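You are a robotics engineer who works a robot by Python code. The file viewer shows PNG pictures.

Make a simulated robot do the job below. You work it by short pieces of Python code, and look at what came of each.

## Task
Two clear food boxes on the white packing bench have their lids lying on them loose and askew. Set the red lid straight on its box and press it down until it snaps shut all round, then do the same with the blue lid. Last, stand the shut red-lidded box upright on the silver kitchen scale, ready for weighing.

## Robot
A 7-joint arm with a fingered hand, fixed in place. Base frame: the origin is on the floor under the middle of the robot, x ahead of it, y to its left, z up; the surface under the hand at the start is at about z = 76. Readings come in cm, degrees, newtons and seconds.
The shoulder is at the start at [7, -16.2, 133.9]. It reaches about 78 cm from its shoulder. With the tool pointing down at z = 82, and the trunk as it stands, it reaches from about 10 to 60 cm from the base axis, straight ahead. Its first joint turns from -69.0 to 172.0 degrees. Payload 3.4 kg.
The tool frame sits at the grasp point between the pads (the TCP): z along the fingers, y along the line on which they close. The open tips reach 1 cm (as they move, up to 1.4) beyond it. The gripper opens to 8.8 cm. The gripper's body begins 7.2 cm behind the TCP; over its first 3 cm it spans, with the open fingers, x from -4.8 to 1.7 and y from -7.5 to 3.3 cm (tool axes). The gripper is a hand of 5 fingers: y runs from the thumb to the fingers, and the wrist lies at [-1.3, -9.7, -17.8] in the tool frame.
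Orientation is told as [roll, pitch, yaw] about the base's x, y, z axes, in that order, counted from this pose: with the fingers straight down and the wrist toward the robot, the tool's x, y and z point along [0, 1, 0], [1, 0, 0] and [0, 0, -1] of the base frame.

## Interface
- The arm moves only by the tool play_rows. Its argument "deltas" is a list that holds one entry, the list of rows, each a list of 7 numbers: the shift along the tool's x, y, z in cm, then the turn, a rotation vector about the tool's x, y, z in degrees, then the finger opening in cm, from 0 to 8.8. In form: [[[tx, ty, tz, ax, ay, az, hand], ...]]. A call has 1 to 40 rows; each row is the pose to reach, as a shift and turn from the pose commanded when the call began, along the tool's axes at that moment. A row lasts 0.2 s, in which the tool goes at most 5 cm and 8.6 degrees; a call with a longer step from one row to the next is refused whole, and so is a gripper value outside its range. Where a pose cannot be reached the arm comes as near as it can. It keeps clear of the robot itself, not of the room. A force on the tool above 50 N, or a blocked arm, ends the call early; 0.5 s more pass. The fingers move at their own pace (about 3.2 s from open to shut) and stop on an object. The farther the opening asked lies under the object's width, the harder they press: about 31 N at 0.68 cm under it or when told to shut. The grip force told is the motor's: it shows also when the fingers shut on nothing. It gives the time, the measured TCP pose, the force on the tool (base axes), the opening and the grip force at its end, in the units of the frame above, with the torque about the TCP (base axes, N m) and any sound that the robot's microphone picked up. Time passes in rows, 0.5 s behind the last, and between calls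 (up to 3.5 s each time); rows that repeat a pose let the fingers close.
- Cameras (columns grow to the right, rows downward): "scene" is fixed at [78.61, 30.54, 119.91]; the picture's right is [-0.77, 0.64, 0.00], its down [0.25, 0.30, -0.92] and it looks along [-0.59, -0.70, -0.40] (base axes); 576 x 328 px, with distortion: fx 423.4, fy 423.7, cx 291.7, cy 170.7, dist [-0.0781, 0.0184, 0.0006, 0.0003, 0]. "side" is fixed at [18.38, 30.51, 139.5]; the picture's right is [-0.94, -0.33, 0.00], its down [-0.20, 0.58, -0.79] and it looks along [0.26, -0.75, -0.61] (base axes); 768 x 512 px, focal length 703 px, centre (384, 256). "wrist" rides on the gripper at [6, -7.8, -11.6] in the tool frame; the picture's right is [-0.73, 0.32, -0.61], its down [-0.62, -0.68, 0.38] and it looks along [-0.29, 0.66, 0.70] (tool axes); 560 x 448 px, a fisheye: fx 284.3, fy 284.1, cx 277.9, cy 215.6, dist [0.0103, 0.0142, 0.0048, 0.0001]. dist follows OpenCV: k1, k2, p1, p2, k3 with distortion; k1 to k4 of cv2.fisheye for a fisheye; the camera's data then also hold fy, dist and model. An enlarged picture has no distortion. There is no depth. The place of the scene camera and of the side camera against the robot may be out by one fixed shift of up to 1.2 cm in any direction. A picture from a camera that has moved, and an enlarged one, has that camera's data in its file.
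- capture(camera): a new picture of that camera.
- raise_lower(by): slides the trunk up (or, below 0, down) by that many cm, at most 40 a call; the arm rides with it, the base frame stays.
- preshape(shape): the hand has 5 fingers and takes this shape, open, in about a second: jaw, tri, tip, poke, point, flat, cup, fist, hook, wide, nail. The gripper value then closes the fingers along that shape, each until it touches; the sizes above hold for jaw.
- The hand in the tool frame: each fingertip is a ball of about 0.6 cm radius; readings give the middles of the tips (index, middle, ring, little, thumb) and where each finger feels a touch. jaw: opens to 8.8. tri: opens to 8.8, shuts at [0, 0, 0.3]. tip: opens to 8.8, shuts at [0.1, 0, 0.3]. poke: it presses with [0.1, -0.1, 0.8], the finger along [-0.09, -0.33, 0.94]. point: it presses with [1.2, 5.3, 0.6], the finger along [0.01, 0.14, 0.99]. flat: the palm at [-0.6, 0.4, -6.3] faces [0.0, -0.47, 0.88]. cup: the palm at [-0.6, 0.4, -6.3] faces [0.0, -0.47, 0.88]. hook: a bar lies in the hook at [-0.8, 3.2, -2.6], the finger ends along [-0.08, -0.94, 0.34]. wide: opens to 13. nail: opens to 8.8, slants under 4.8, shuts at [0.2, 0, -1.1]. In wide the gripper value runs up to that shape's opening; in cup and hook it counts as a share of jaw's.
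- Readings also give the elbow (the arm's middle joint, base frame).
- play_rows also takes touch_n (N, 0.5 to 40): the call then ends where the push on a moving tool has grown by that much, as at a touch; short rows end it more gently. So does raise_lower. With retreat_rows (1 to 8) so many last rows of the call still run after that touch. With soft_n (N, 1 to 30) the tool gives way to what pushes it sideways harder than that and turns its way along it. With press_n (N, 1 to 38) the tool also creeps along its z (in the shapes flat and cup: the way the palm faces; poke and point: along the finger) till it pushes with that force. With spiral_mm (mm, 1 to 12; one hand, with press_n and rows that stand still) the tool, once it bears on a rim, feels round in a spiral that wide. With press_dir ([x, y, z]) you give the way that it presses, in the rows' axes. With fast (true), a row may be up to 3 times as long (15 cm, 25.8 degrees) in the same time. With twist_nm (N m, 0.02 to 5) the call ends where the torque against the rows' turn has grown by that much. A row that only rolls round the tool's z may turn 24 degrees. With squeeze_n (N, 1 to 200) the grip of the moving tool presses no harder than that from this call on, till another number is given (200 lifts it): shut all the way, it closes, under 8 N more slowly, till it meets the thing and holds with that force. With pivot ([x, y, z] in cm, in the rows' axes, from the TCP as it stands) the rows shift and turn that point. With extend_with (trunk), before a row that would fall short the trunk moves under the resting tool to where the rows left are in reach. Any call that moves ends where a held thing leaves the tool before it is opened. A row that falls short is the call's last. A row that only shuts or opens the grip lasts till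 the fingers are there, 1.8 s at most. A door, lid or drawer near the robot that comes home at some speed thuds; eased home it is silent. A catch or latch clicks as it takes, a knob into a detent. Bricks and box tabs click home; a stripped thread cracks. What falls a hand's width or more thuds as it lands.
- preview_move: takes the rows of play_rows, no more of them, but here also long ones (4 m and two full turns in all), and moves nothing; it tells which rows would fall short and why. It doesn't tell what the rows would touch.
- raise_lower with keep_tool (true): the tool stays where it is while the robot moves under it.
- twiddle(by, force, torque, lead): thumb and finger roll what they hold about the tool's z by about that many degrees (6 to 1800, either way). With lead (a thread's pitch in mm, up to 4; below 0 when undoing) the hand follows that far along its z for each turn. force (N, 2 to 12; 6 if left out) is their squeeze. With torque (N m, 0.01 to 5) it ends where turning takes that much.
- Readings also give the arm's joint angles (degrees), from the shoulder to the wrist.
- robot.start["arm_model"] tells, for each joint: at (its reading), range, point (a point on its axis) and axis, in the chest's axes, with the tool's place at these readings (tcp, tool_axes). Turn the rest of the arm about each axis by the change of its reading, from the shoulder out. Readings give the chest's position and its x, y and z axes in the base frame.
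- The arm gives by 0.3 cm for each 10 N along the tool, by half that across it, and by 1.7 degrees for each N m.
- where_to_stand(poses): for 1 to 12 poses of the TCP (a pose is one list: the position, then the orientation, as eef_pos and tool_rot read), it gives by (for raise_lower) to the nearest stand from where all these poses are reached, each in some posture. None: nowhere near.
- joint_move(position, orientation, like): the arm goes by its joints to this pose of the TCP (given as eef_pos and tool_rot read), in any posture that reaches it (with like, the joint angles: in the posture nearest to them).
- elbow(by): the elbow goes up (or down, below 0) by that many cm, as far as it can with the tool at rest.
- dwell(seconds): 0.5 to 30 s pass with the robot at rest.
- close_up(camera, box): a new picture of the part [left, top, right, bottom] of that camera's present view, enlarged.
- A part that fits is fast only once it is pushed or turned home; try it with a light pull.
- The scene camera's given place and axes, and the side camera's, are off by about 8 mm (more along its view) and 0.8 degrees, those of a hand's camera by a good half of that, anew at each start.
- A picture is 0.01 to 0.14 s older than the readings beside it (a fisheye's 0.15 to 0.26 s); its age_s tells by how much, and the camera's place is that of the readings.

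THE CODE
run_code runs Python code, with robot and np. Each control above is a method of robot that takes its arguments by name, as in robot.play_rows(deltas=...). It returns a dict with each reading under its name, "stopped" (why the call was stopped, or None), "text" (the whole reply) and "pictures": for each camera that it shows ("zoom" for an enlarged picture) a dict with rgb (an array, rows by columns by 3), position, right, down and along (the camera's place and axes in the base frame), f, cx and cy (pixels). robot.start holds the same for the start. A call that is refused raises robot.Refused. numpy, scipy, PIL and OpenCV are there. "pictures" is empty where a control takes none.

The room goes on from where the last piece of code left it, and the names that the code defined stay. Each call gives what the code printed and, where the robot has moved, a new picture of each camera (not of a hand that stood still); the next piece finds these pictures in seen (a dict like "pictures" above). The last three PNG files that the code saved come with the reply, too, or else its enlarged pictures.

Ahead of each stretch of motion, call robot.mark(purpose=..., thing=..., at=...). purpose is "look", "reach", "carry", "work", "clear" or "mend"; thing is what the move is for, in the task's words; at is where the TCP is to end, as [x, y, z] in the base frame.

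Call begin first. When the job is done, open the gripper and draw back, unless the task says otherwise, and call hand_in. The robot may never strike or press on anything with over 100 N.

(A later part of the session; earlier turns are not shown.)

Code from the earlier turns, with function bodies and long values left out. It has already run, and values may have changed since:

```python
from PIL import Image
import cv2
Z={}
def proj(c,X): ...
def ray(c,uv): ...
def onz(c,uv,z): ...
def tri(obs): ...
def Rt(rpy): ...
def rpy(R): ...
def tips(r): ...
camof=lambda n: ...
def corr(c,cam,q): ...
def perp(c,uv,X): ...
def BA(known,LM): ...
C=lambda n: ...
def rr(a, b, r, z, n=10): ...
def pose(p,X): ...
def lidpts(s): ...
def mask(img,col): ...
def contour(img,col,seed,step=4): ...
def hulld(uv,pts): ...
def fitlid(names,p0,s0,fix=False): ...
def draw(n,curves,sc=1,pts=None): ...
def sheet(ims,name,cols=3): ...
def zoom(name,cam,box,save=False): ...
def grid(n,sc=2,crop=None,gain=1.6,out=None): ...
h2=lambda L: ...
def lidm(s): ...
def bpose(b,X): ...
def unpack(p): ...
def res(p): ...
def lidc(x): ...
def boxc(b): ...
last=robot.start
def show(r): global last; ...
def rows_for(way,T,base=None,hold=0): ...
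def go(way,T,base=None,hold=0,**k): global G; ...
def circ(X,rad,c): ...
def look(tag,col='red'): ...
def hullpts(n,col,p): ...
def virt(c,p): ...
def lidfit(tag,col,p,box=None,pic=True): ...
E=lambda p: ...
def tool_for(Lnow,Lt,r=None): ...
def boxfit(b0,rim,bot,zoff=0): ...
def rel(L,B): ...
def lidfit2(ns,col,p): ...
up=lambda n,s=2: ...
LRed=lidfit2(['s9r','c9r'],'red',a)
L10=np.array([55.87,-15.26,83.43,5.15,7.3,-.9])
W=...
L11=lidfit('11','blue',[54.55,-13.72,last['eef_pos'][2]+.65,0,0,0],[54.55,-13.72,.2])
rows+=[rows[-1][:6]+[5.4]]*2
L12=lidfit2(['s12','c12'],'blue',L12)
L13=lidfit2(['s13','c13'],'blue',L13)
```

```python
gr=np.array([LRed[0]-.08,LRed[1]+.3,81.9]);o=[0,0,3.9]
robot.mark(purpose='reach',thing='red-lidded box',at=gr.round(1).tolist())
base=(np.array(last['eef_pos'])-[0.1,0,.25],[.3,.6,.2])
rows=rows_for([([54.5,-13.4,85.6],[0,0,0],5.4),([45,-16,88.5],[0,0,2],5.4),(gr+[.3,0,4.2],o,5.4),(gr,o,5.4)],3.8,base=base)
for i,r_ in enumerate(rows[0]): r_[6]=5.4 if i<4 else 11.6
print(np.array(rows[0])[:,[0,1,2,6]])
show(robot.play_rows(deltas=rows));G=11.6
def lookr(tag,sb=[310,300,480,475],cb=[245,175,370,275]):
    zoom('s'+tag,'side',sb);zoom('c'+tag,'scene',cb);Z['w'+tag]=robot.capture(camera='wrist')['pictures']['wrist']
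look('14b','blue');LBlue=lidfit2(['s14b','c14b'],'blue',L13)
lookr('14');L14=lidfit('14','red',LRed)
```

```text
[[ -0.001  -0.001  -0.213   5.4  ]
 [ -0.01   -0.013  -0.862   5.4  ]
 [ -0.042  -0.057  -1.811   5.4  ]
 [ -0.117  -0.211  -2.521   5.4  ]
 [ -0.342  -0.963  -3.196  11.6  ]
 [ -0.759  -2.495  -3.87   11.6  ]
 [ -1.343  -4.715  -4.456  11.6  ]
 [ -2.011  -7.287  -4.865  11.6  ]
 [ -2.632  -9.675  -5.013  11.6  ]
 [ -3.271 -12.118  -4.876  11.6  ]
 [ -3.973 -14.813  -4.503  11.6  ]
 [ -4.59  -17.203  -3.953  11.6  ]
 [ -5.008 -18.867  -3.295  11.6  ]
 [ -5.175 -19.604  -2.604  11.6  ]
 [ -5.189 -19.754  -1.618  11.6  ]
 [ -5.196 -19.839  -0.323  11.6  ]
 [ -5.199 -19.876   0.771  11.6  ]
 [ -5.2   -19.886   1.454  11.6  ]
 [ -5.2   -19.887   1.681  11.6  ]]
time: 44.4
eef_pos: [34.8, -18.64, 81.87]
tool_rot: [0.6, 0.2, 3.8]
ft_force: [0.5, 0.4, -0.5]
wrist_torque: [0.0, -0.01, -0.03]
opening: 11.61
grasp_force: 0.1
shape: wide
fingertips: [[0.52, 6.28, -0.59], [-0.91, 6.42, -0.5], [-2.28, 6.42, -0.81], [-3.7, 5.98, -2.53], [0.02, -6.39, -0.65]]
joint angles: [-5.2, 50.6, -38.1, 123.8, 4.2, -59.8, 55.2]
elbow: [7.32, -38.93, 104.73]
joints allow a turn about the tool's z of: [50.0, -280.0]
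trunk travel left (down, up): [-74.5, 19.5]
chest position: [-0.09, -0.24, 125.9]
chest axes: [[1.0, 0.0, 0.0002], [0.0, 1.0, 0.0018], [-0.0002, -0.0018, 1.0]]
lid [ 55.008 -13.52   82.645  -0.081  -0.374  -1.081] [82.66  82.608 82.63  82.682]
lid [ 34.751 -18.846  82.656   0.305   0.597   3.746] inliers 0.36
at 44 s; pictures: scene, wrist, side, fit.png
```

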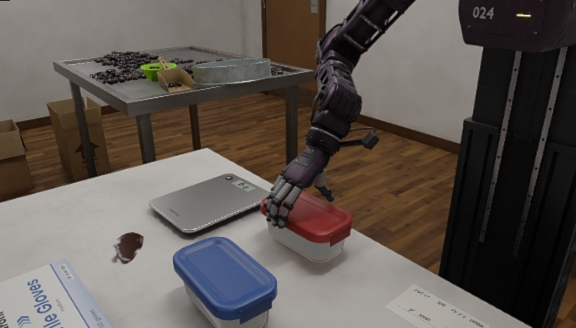

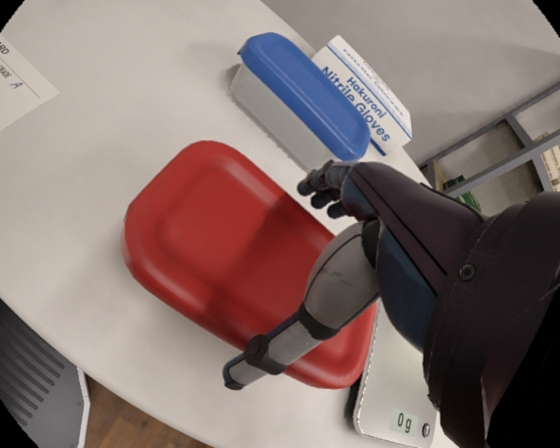

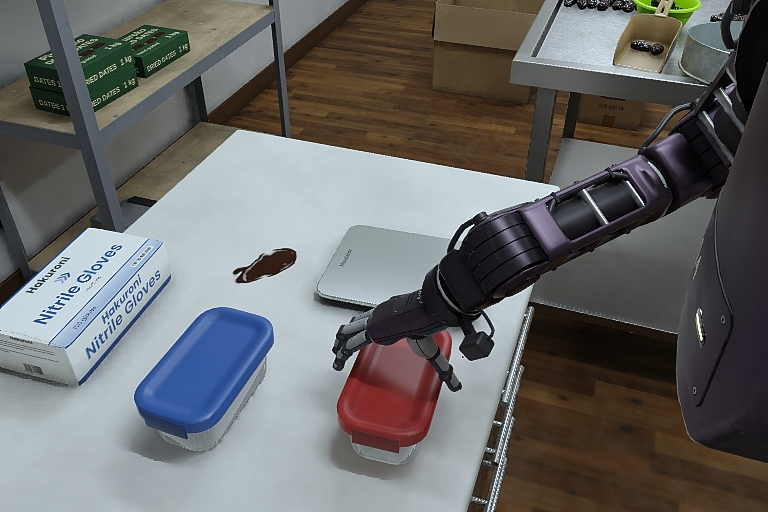

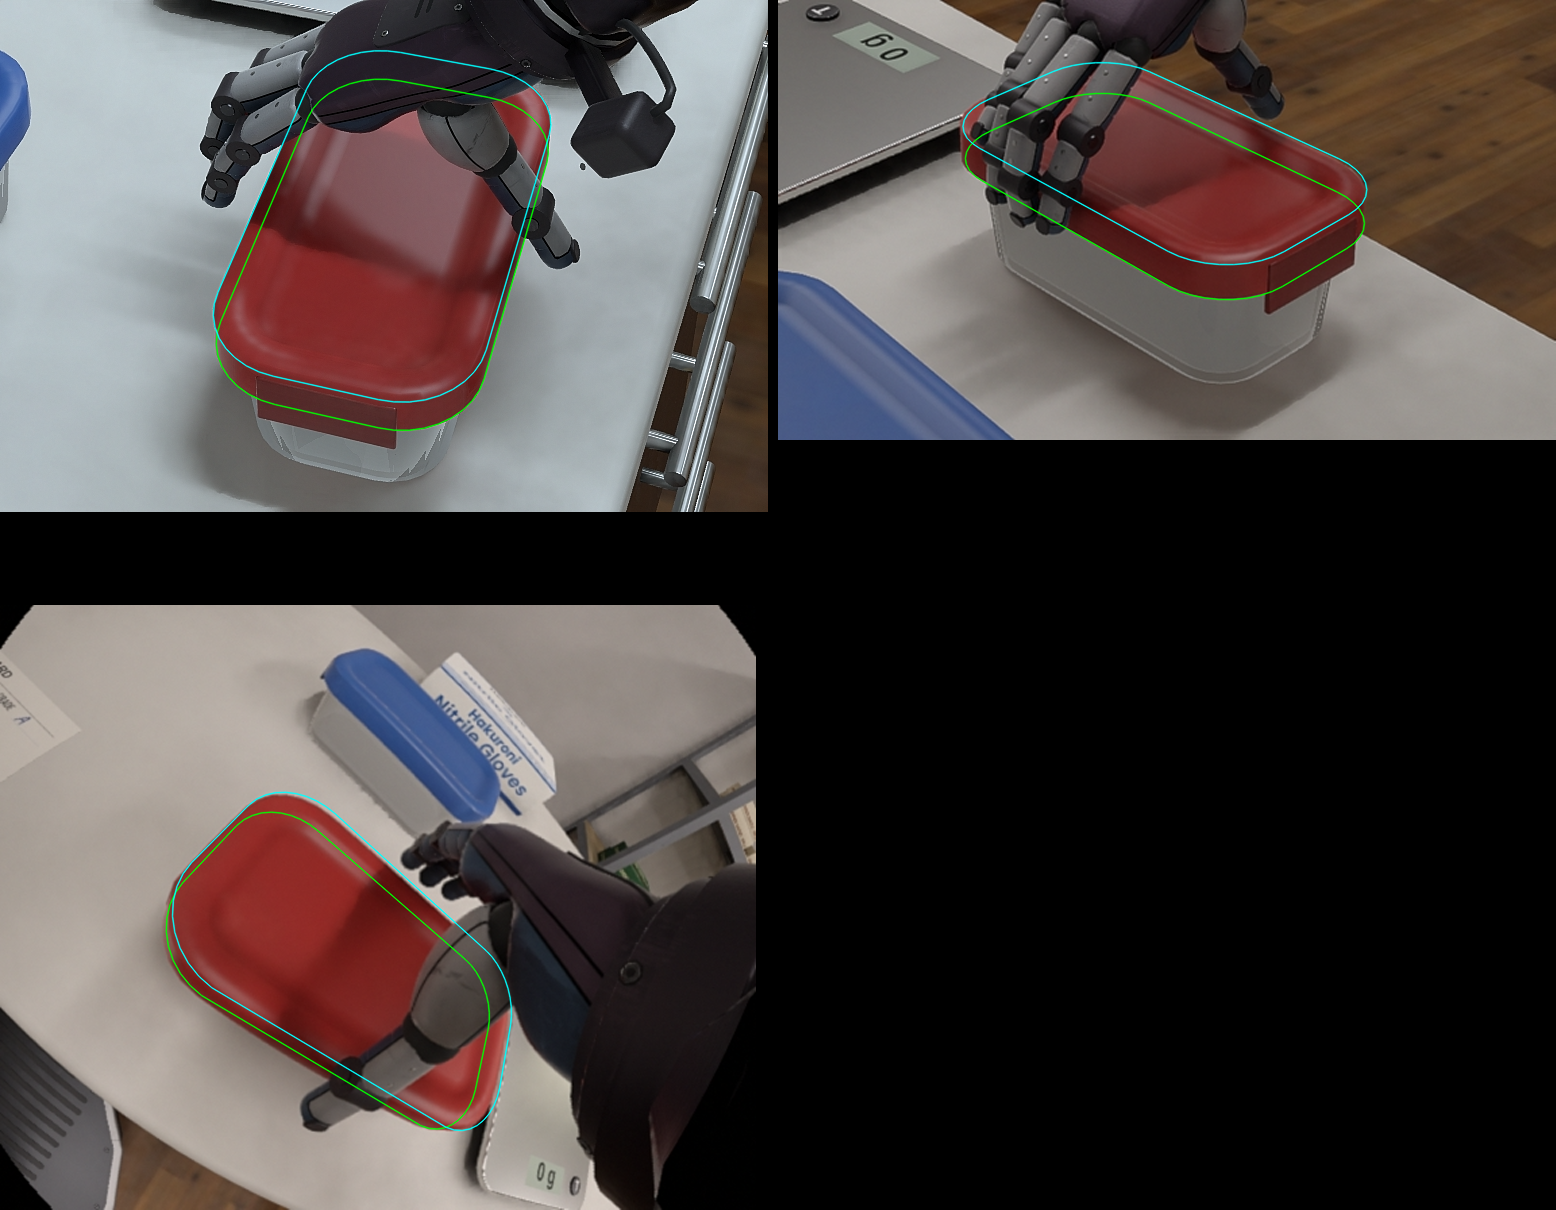

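```python
c=C('s_scale')
far=onz(c,[(225,65),(680,138)],77.8);near=onz(c,[(85,335),(600,430)],77.8);lf=onz(c,[(165,85),(50,295)],77.8);rt=onz(c,[(719,185),(661,400)],77.8)
print(far,near,lf,rt)
robot.mark(purpose='reach',thing='red-lidded box',at=[34.75,-18.6,81.8])
rows=[[.05,-.08,.1,0,0,0,10.6]]+[[.05,-.08,.1,0,0,0,8.5]]*2
show(robot.play_rows(deltas=[rows],squeeze_n=10));G=8.5
p=np.array(last['eef_pos'])
if last['grasp_force']>5:
    robot.mark(purpose='carry',thing='red-lidded box',at=[42.0,-41.7,83.5])
    go([(p+[0,0,1.5],last['tool_rot'],8.5),(p+[.3,-1,4.6],last['tool_rot'],8.5)],1.2)
lookr('15',[310,270,480,460],[245,160,370,270]);L15=lidfit('15','red',LRed+np.r_[np.array(last['eef_pos'])-p,0,0,0])
```

```text
[[ 50.495 -49.695  77.8  ]
 [ 32.535 -50.952  77.8  ]] [[ 49.281 -32.96   77.8  ]
 [ 31.293 -34.229  77.8  ]] [[ 52.214 -47.656  77.8  ]
 [ 51.291 -34.526  77.8  ]] [[ 30.502 -48.584  77.8  ]
 [ 29.736 -36.342  77.8  ]]
time: 45.7
eef_pos: [34.74, -18.46, 82.05]
tool_rot: [0.3, 0.0, 3.9]
ft_force: [-1.8, -0.1, 4.4]
mean force: [-1.04, -0.57, 5.75]
wrist_torque: [0.05, -0.16, 0.0]
opening: 9.21
grasp_force: 4.6
shape: wide
fingertips: [[0.51, 5.49, -0.02], [-0.96, 5.13, 0.24], [-2.24, 5.2, -0.12], [-3.56, 4.57, -1.48], [-0.04, -5.61, -0.08]]
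touch: [[0.45, 4.7, -0.78], [-0.84, 4.73, 0.17], [-2.29, 4.64, -0.37], -, [-0.02, -5.05, -0.71]]
joint angles: [-5.4, 50.6, -38.0, 124.2, 3.7, -60.1, 55.3]
elbow: [7.32, -38.93, 104.73]
joints allow a turn about the tool's z of: [50.0, -280.0]
trunk travel left (down, up): [-74.5, 19.5]
chest position: [-0.14, -0.23, 125.9]
chest axes: [[1.0, 0.0, 0.0006], [0.0, 1.0, 0.0017], [-0.0006, -0.0017, 1.0]]
lid [ 34.67  -18.825  82.722  -0.164   0.979   4.143] inliers 0.33
at 46 s; pictures: scene, wrist, side, fit.png
```

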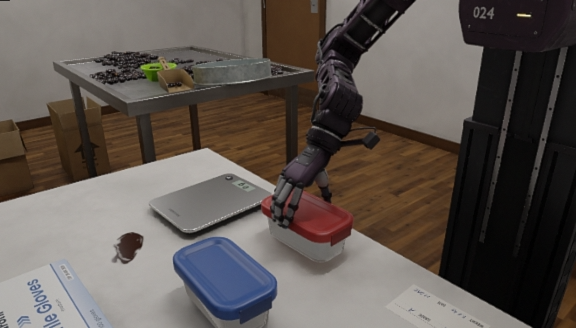

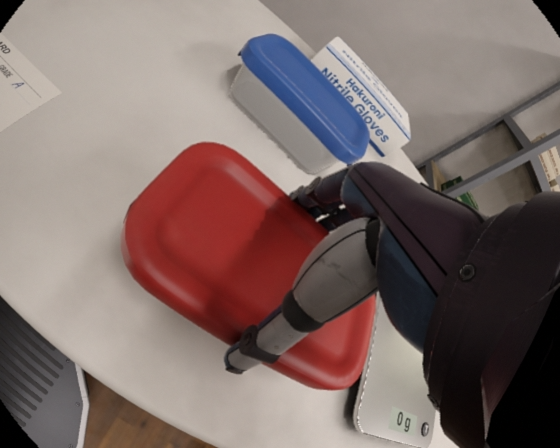

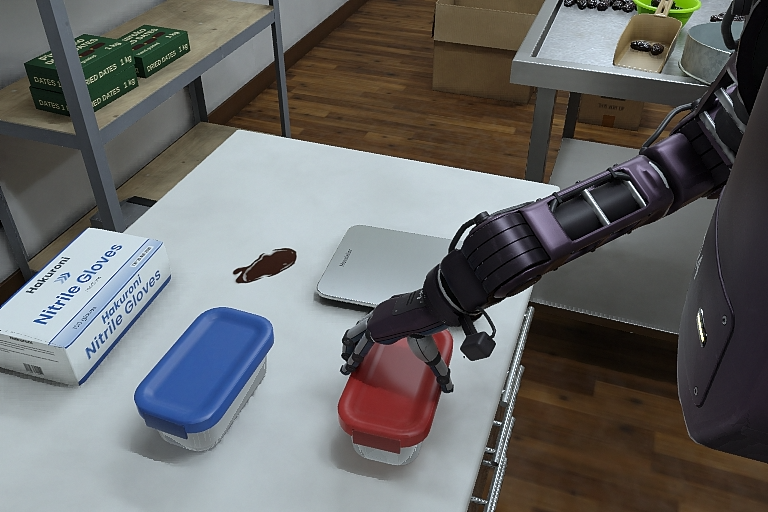

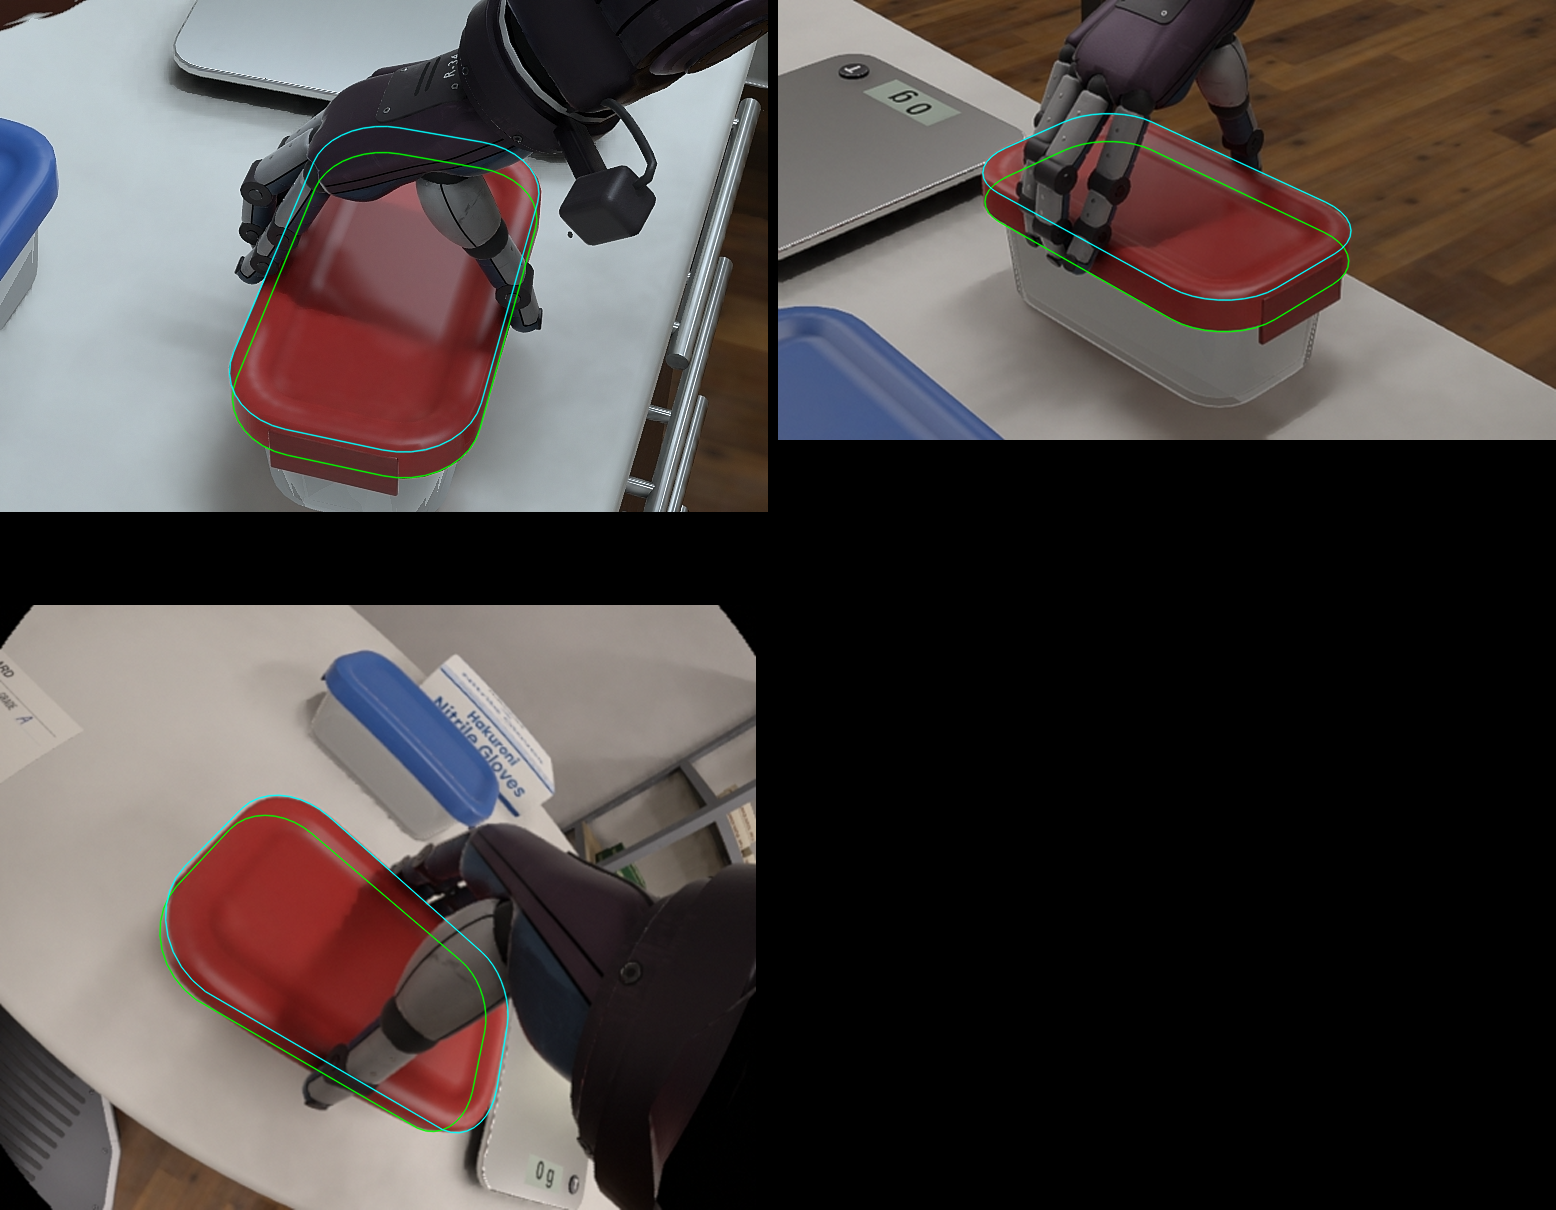

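```python
p=np.array(last['eef_pos']);pg=p.copy()
robot.mark(purpose='carry',thing='red-lidded box',at=[42.0,-41.6,83.6])
go([(p+[0,0,1.2],last['tool_rot'],8.5),(p+[.15,-.4,3.2],last['tool_rot'],8.5)],1.4)
lookr('16',[310,270,480,470],[245,160,370,270]);L16=lidfit('16','red',LRed+np.r_[np.array(last['eef_pos'])-p,0,0,0])
```

```text
time: 47.1
eef_pos: [34.84, -19.04, 84.84]
tool_rot: [0.2, 0.2, 3.9]
ft_force: [-0.5, 0.5, -0.6]
wrist_torque: [0.0, -0.01, 0.03]
opening: 8.07
grasp_force: 0.1
shape: wide
fingertips: [[0.44, 4.73, 0.29], [-0.84, 4.97, 0.33], [-2.31, 4.91, -0.01], [-3.63, 4.67, -1.6], [-0.02, -4.82, 0.19]]
joint angles: [-4.4, 53.5, -36.3, 129.1, 7.6, -64.0, 55.0]
elbow: [7.65, -39.93, 105.82]
joints allow a turn about the tool's z of: [20.0, -280.0]
trunk travel left (down, up): [-74.5, 19.5]
chest position: [-0.08, -0.25, 125.9]
chest axes: [[1.0, 0.0, 0.0001], [0.0, 1.0, 0.0019], [-0.0001, -0.0019, 1.0]]
stopped in row 7: the held thing left the tool; the commanded pose is now the measured one
lid [ 34.124 -19.299  83.215   5.238   2.607   4.61 ] inliers 0.22
at 47 s; pictures: scene, wrist, side, fit.png
```

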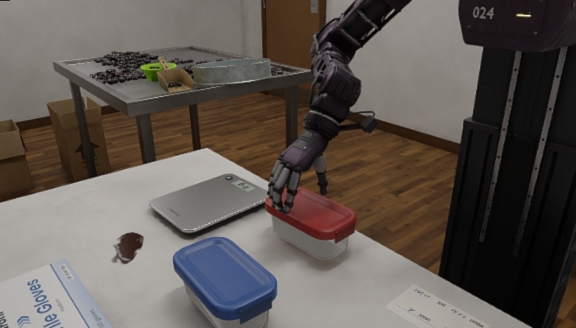

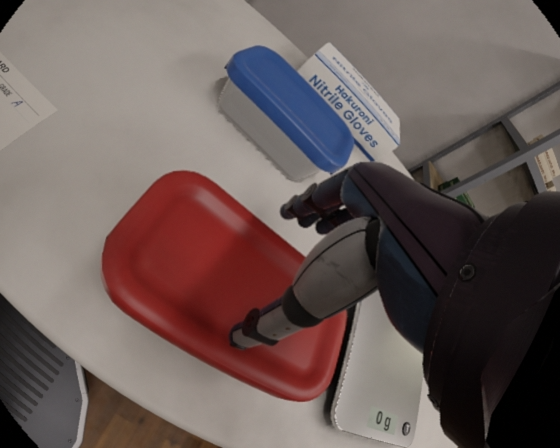

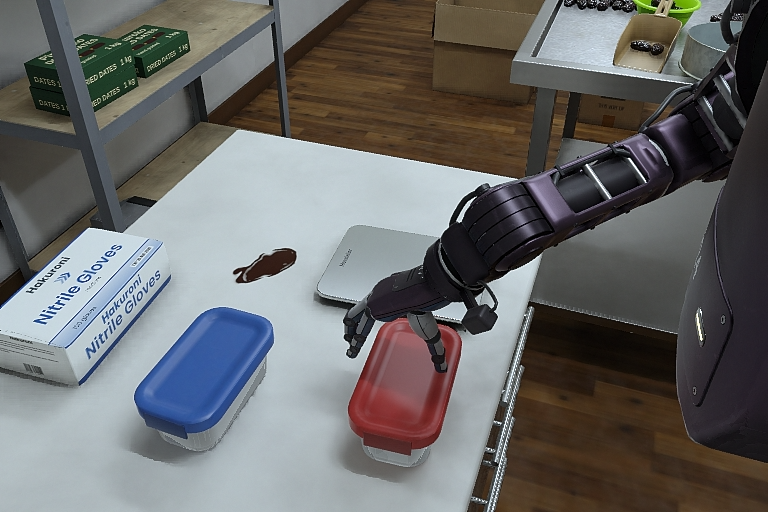

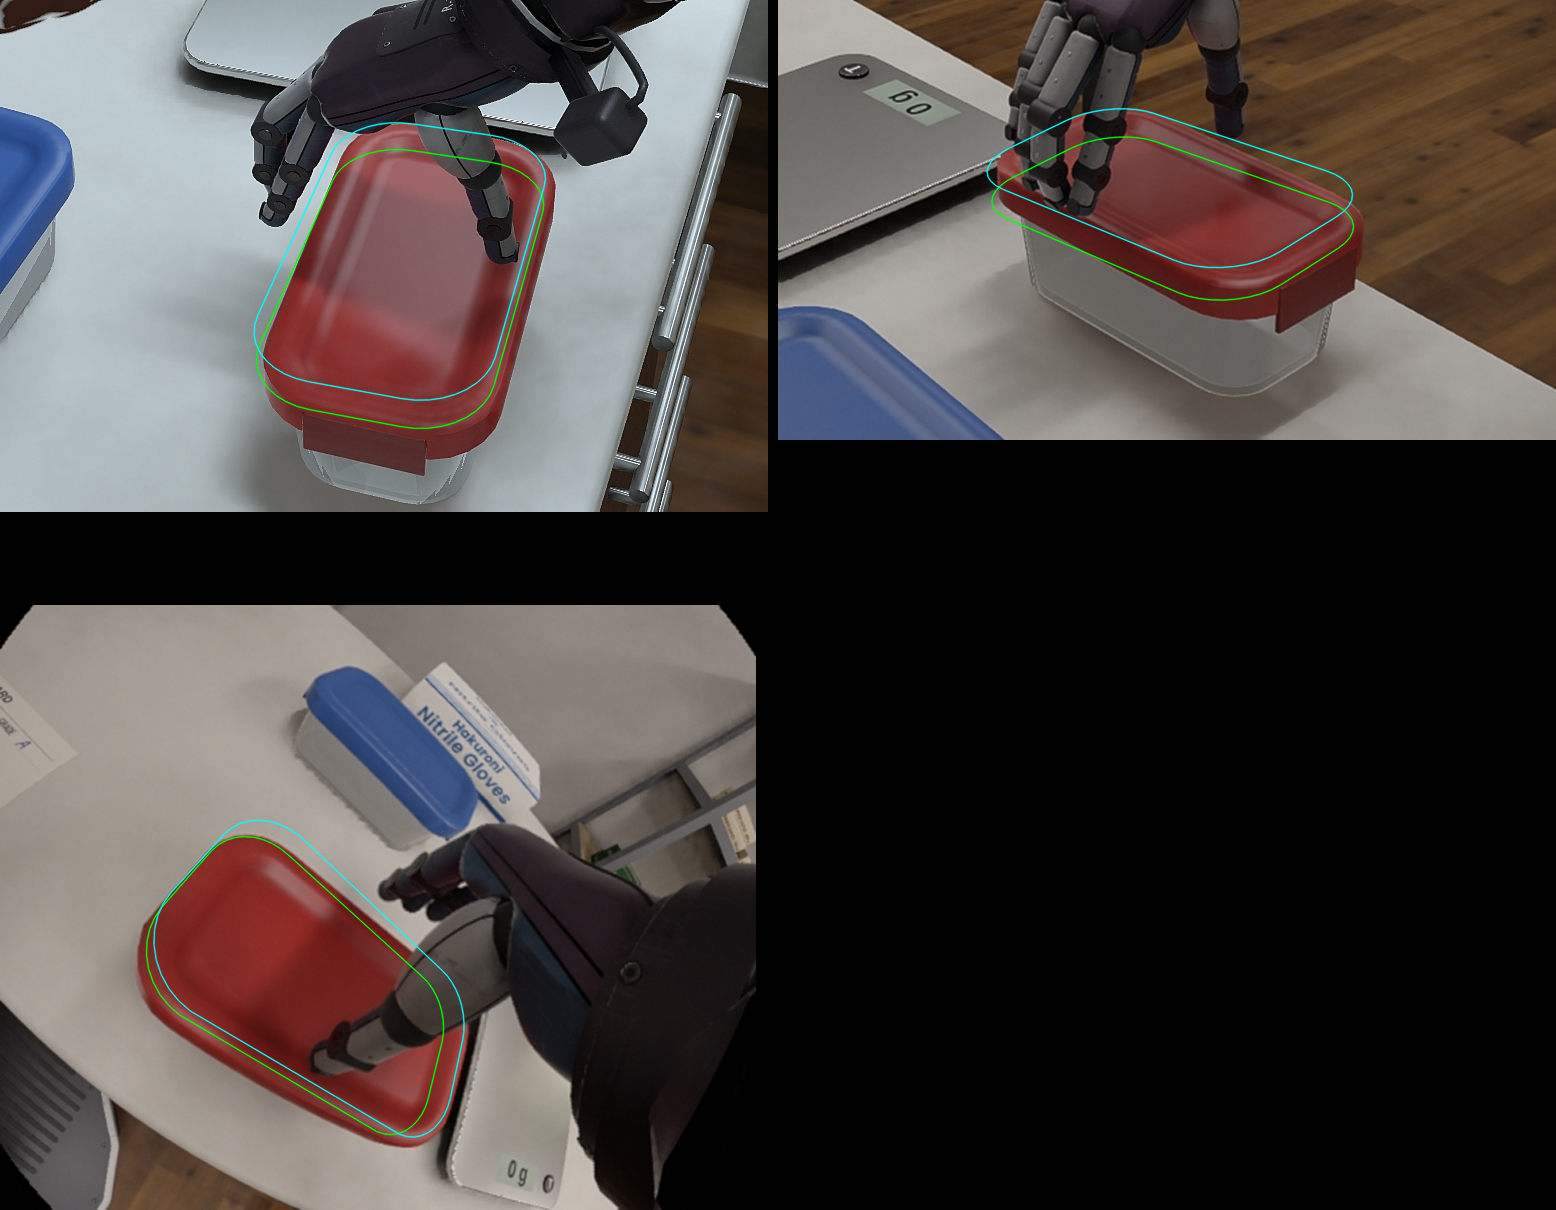

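```python
L16=lidfit2(['s16','c16'],'red',[33.7,-18.9,82.7,0,0,4]);L16=lidfit2(['s16','c16'],'red',L16)
def crop(n,b,s,gam=.6):
    im=np.array(Z[n]['rgb']).astype(np.float32)[b[1]:b[3],b[0]:b[2]]/255
    return cv2.resize((im**gam*255).astype(np.uint8),None,fx=s,fy=s,interpolation=cv2.INTER_CUBIC)
Image.fromarray(crop('s15',[200,100,580,360],4)).save('a.png')
Image.fromarray(crop('c15',[150,20,400,220],5)).save('b.png')
Image.fromarray(crop('w15',[200,150,400,400],4)).save('c.png')
```

```text
lid [ 33.557 -18.341  82.684  -0.338   0.822   4.054] [82.582 82.697 82.786 82.672]
lid [ 33.557 -18.341  82.684  -0.341   0.822   4.055] [82.582 82.696 82.787 82.672]
at 47 s; pictures: a.png, b.png, c.png
```

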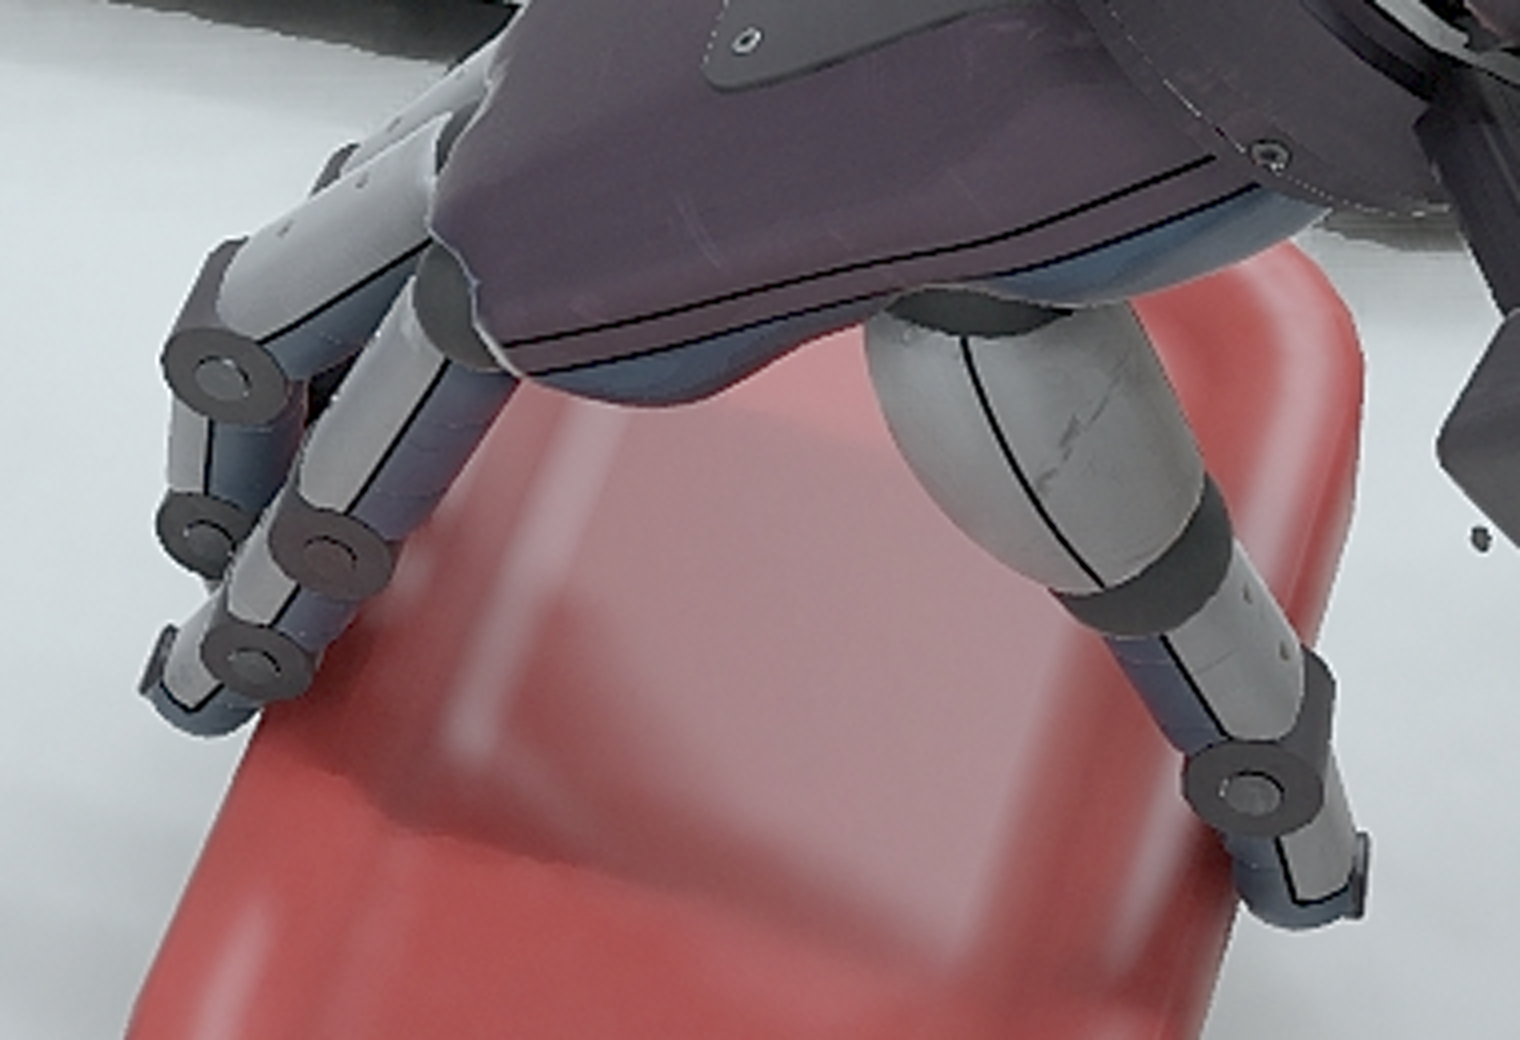

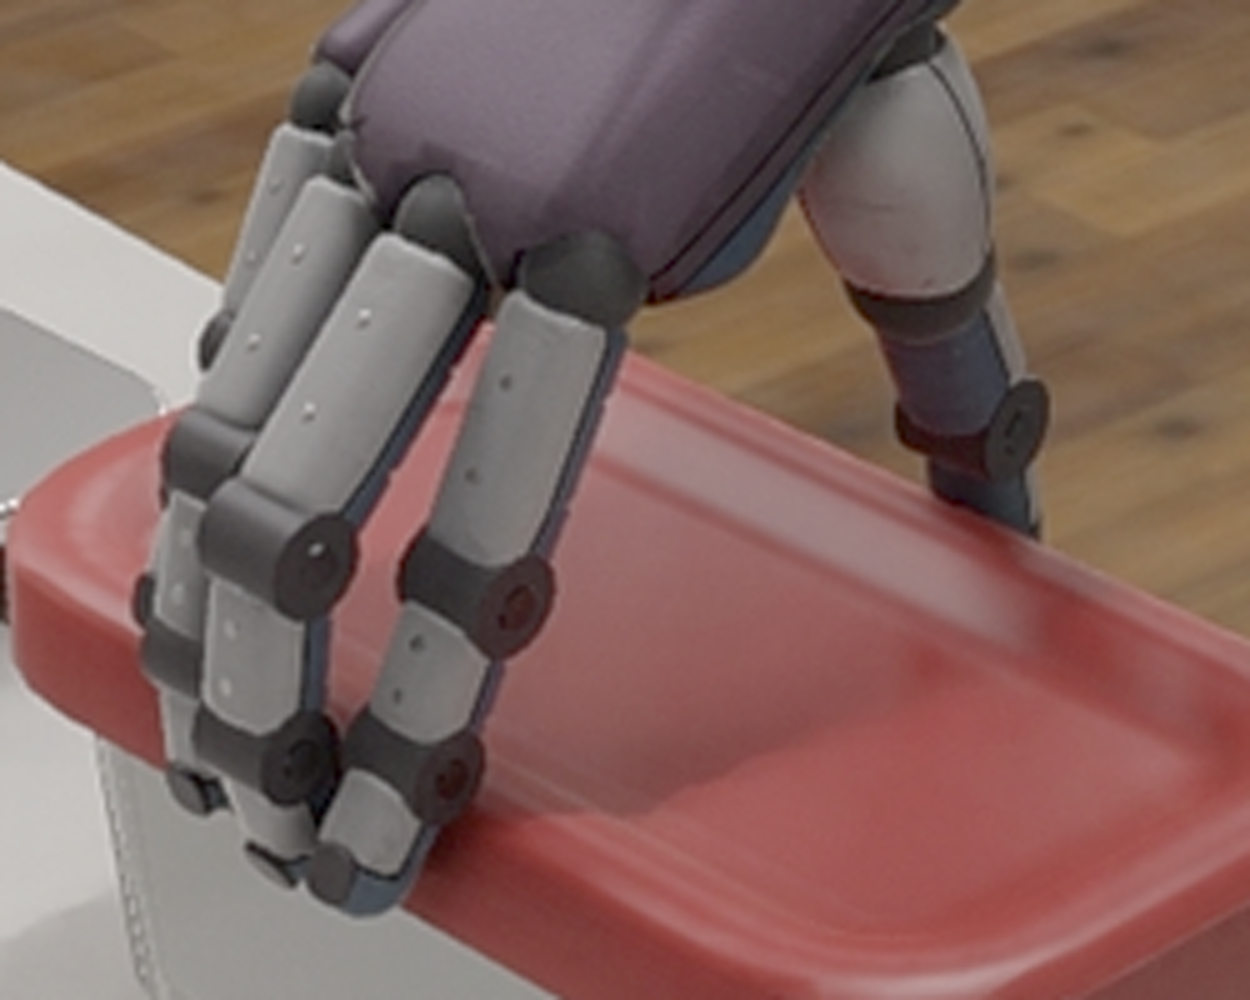

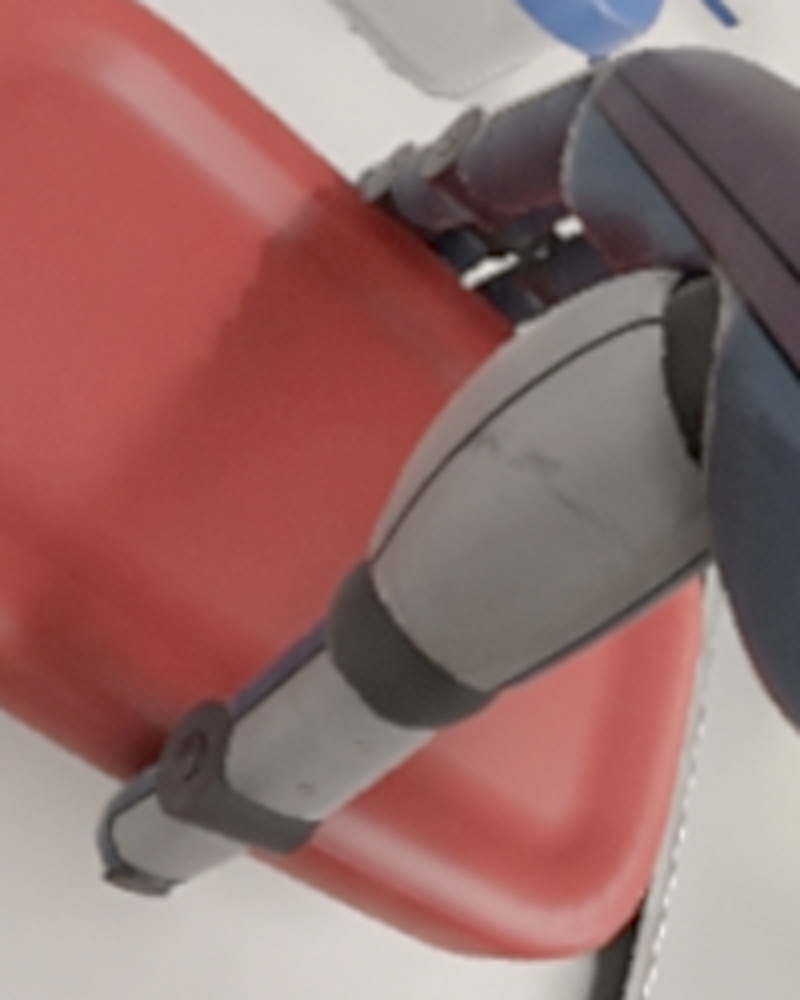

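```python
S=lambda u,v:(C('s15'),(200+(u+.5)/4-.5,100+(v+.5)/4-.5));Cc=lambda u,v:(C('c15'),(150+(u+.5)/5-.5,20+(v+.5)/5-.5))
p15=np.array([34.74,-18.46,82.05]);R15=Rt([.3,0,3.9])
for nm,a,b in [('idx PIP',(332,553),(517,600)),('idx DIP',(257,662),(453,775)),('idx tip',(195,708),(388,876)),('mid PIP',(223,378),(322,561)),('mid DIP',(210,540),(303,755)),('th IP',(1250,792),(1020,428)),('idx MCP',(447,362),(607,330))]:
    X,e=tri([S(*a),Cc(*b)]);print(nm,R15.T@(X-p15),e)
print('lid top in tool',R15.T@(LRed[:3]-p15))
Image.fromarray(crop('s16',[200,40,580,300],4)).save('a.png')
Image.fromarray(crop('c3',[150,0,420,200],5)).save('b.png')
Image.fromarray(crop('c11',[150,20,420,240],5)).save('c.png')
```

```text
idx PIP [ 1.255  3.893 -3.243] [0.03 0.03]
idx DIP [ 1.084  4.774 -1.274] [0.01 0.01]
idx tip [ 0.825  5.549 -0.146] [0.03 0.03]
mid PIP [-0.264  5.483 -3.761] [0.03 0.03]
mid DIP [-0.374  5.737 -1.302] [0.02 0.02]
th IP [ 0.725 -5.193 -1.966] [0.03 0.03]
idx MCP [ 1.407  2.63  -6.273] [0.02 0.02]
lid top in tool [-0.417 -0.004 -0.641]
at 47 s; pictures: a.png, b.png, c.png
```

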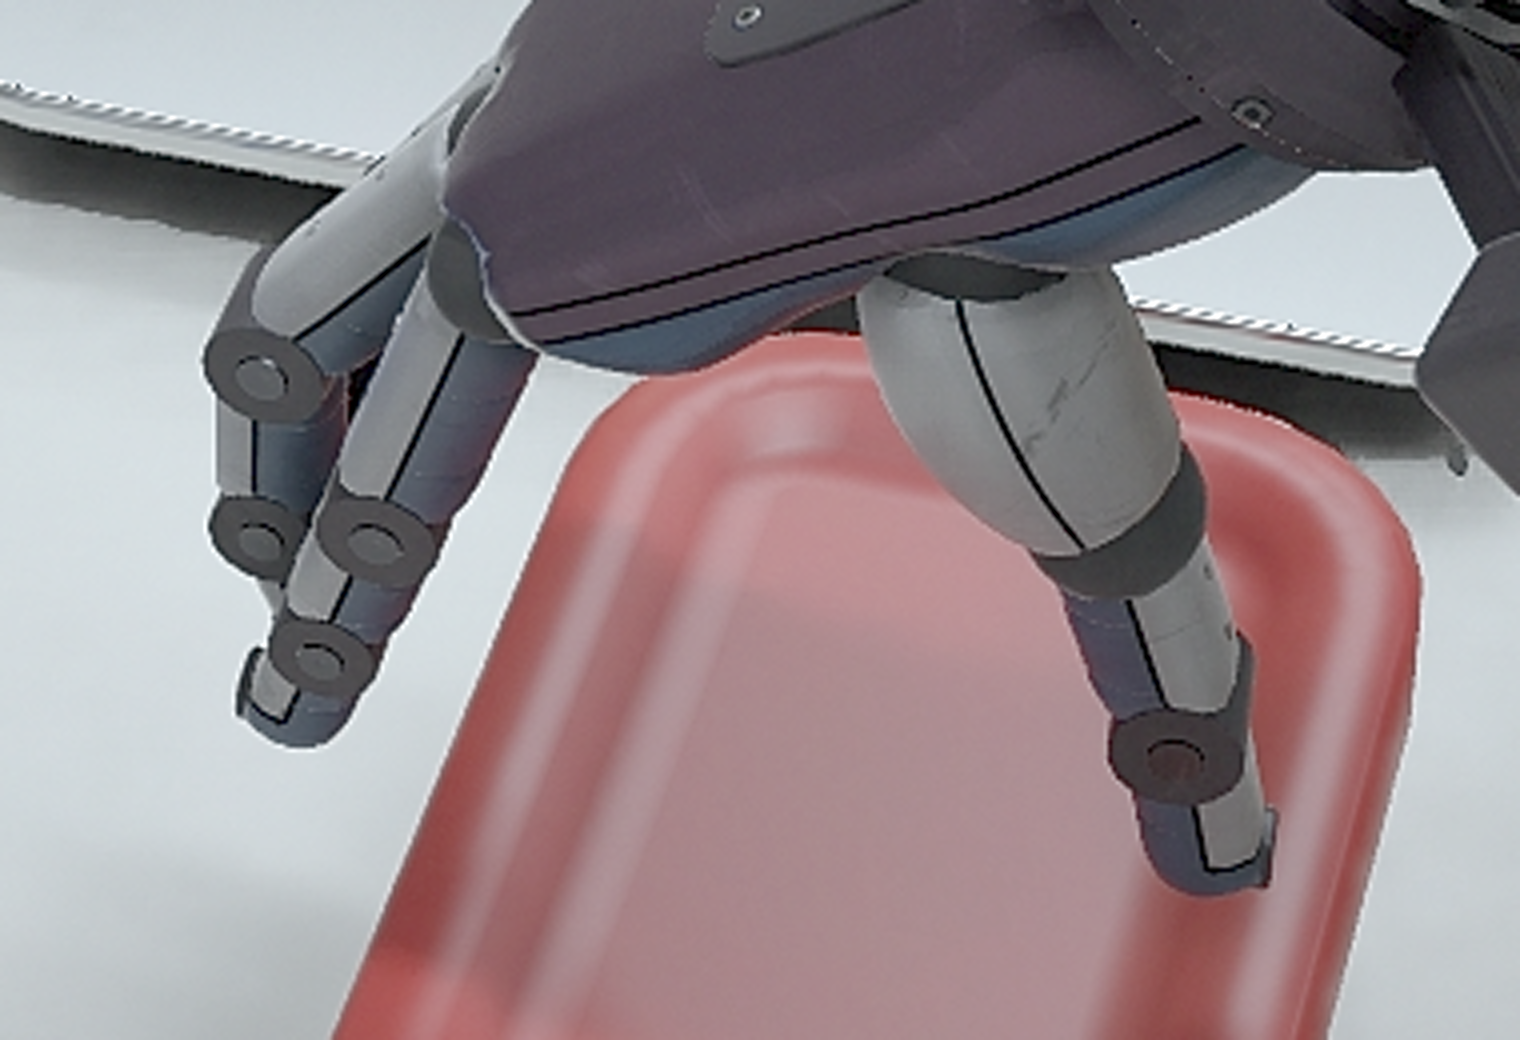

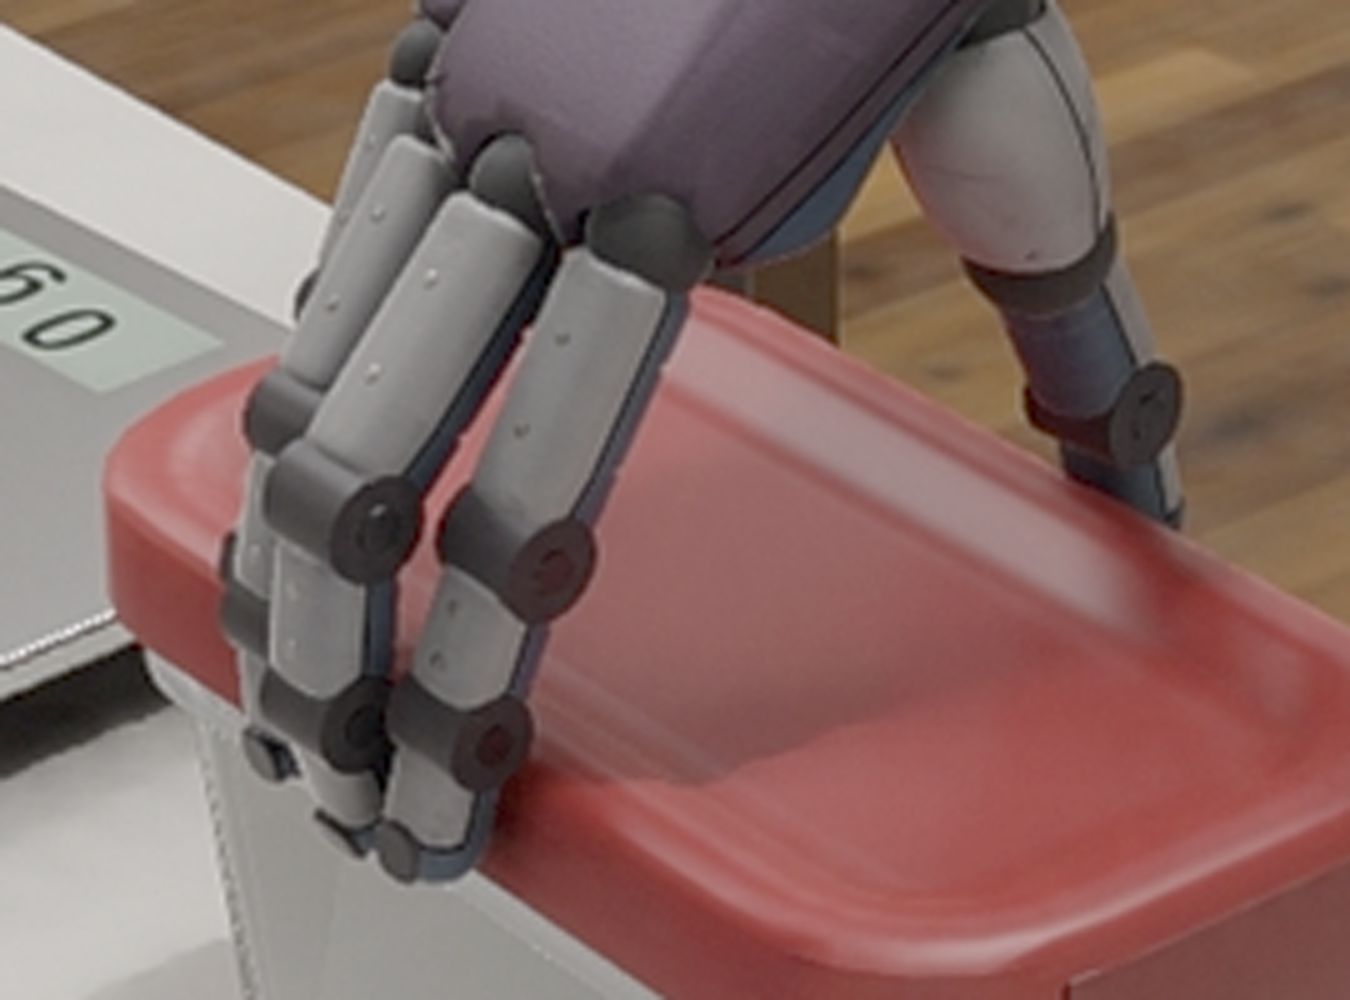

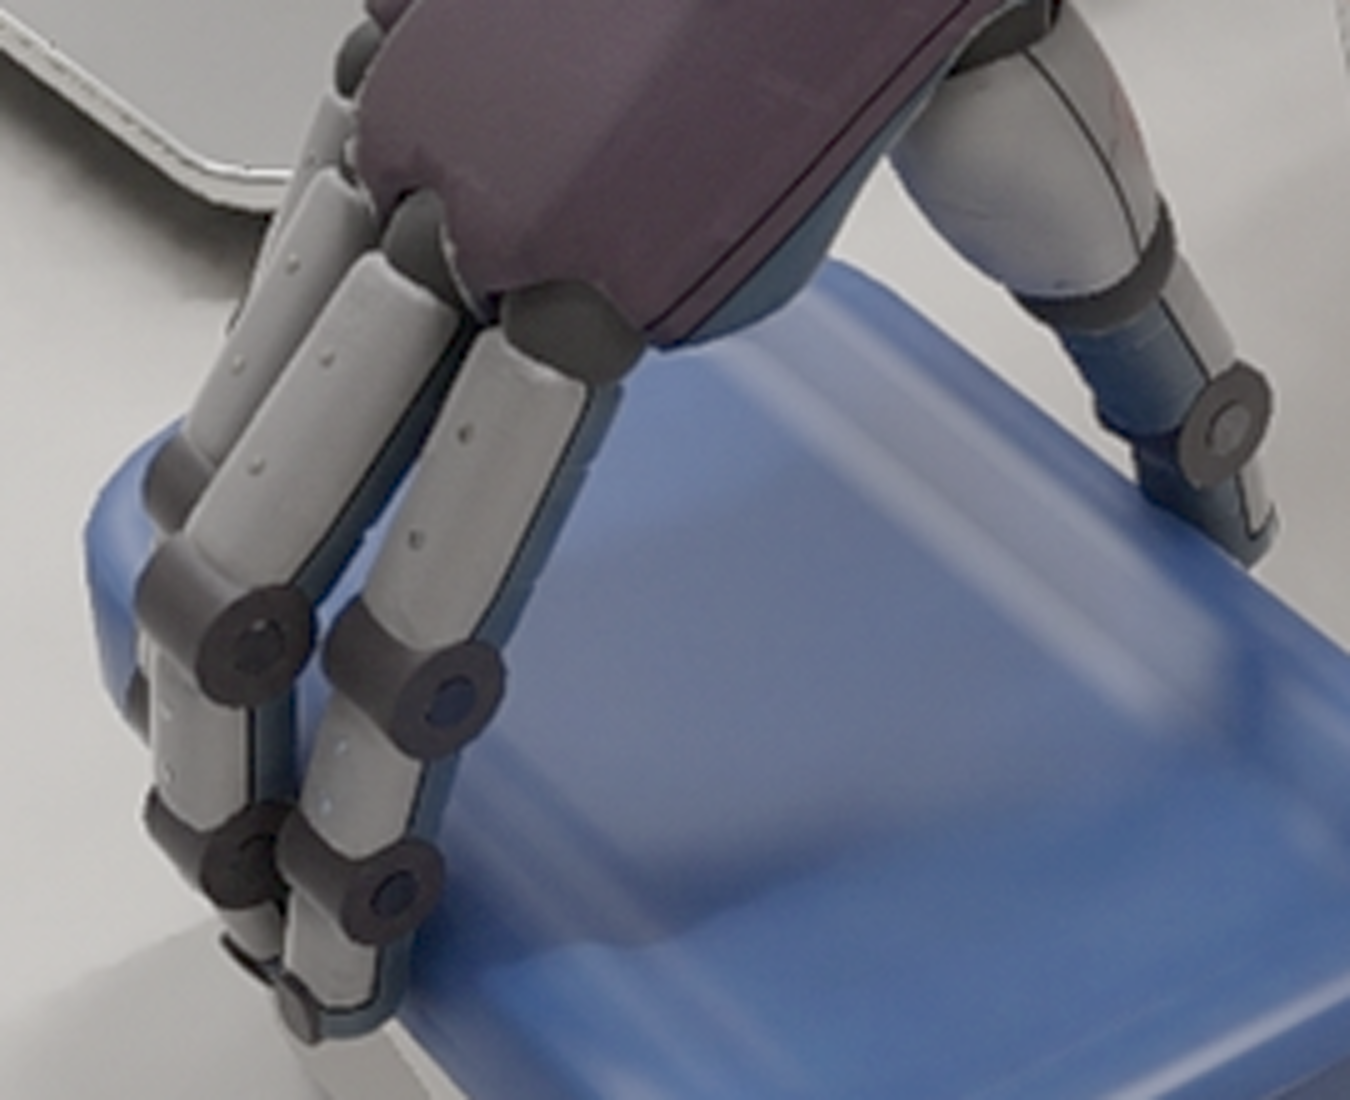

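```python
gr=np.array([33.45,-17.9,80.8]);o=[0,3,4.05]
robot.mark(purpose='mend',thing='red-lidded box',at=gr.round(1).tolist())
rows=rows_for([(gr+[.2,0,3.5],o,12),(gr,o,12)],2.6)[0]
for r_ in rows: r_[6]=12
rows+=[rows[-1][:6]+[8.7]]*5
show(robot.play_rows(deltas=[rows],squeeze_n=7));G=8.7
lookr('17',[320,280,490,475],[245,160,370,270]);L17=lidfit('17','red',L16)
```

```text
time: 51.7
eef_pos: [33.48, -17.83, 81.04]
tool_rot: [-0.1, 2.5, 3.7]
ft_force: [0.2, -0.3, 8.9]
mean force: [0.71, 0.14, 8.54]
wrist_torque: [-0.02, 0.02, -0.06]
opening: 10.19
grasp_force: 4.8
shape: wide
fingertips: [[0.52, 5.78, -0.08], [-0.93, 5.08, 0.2], [-2.31, 4.91, -0.01], [-3.69, 4.98, -1.71], [0.13, -6.44, -0.6]]
touch: [[0.57, 4.36, -1.91], -, -, [-3.53, 4.21, -1.92], [0.02, -5.57, -1.53]]
joint angles: [-5.7, 48.8, -39.1, 123.8, 3.8, -62.5, 54.3]
elbow: [6.99, -38.07, 104.03]
joints allow a turn about the tool's z of: [20.0, -270.0]
trunk travel left (down, up): [-74.5, 19.5]
chest position: [-0.1, -0.23, 125.79]
chest axes: [[1.0, 0.0, 0.0007], [0.0, 1.0, 0.0015], [-0.0007, -0.0015, 1.0]]
lid [ 33.025 -18.984  82.618  -0.113   0.522   3.521] inliers 0.39
at 52 s; pictures: scene, wrist, side, fit.png
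```

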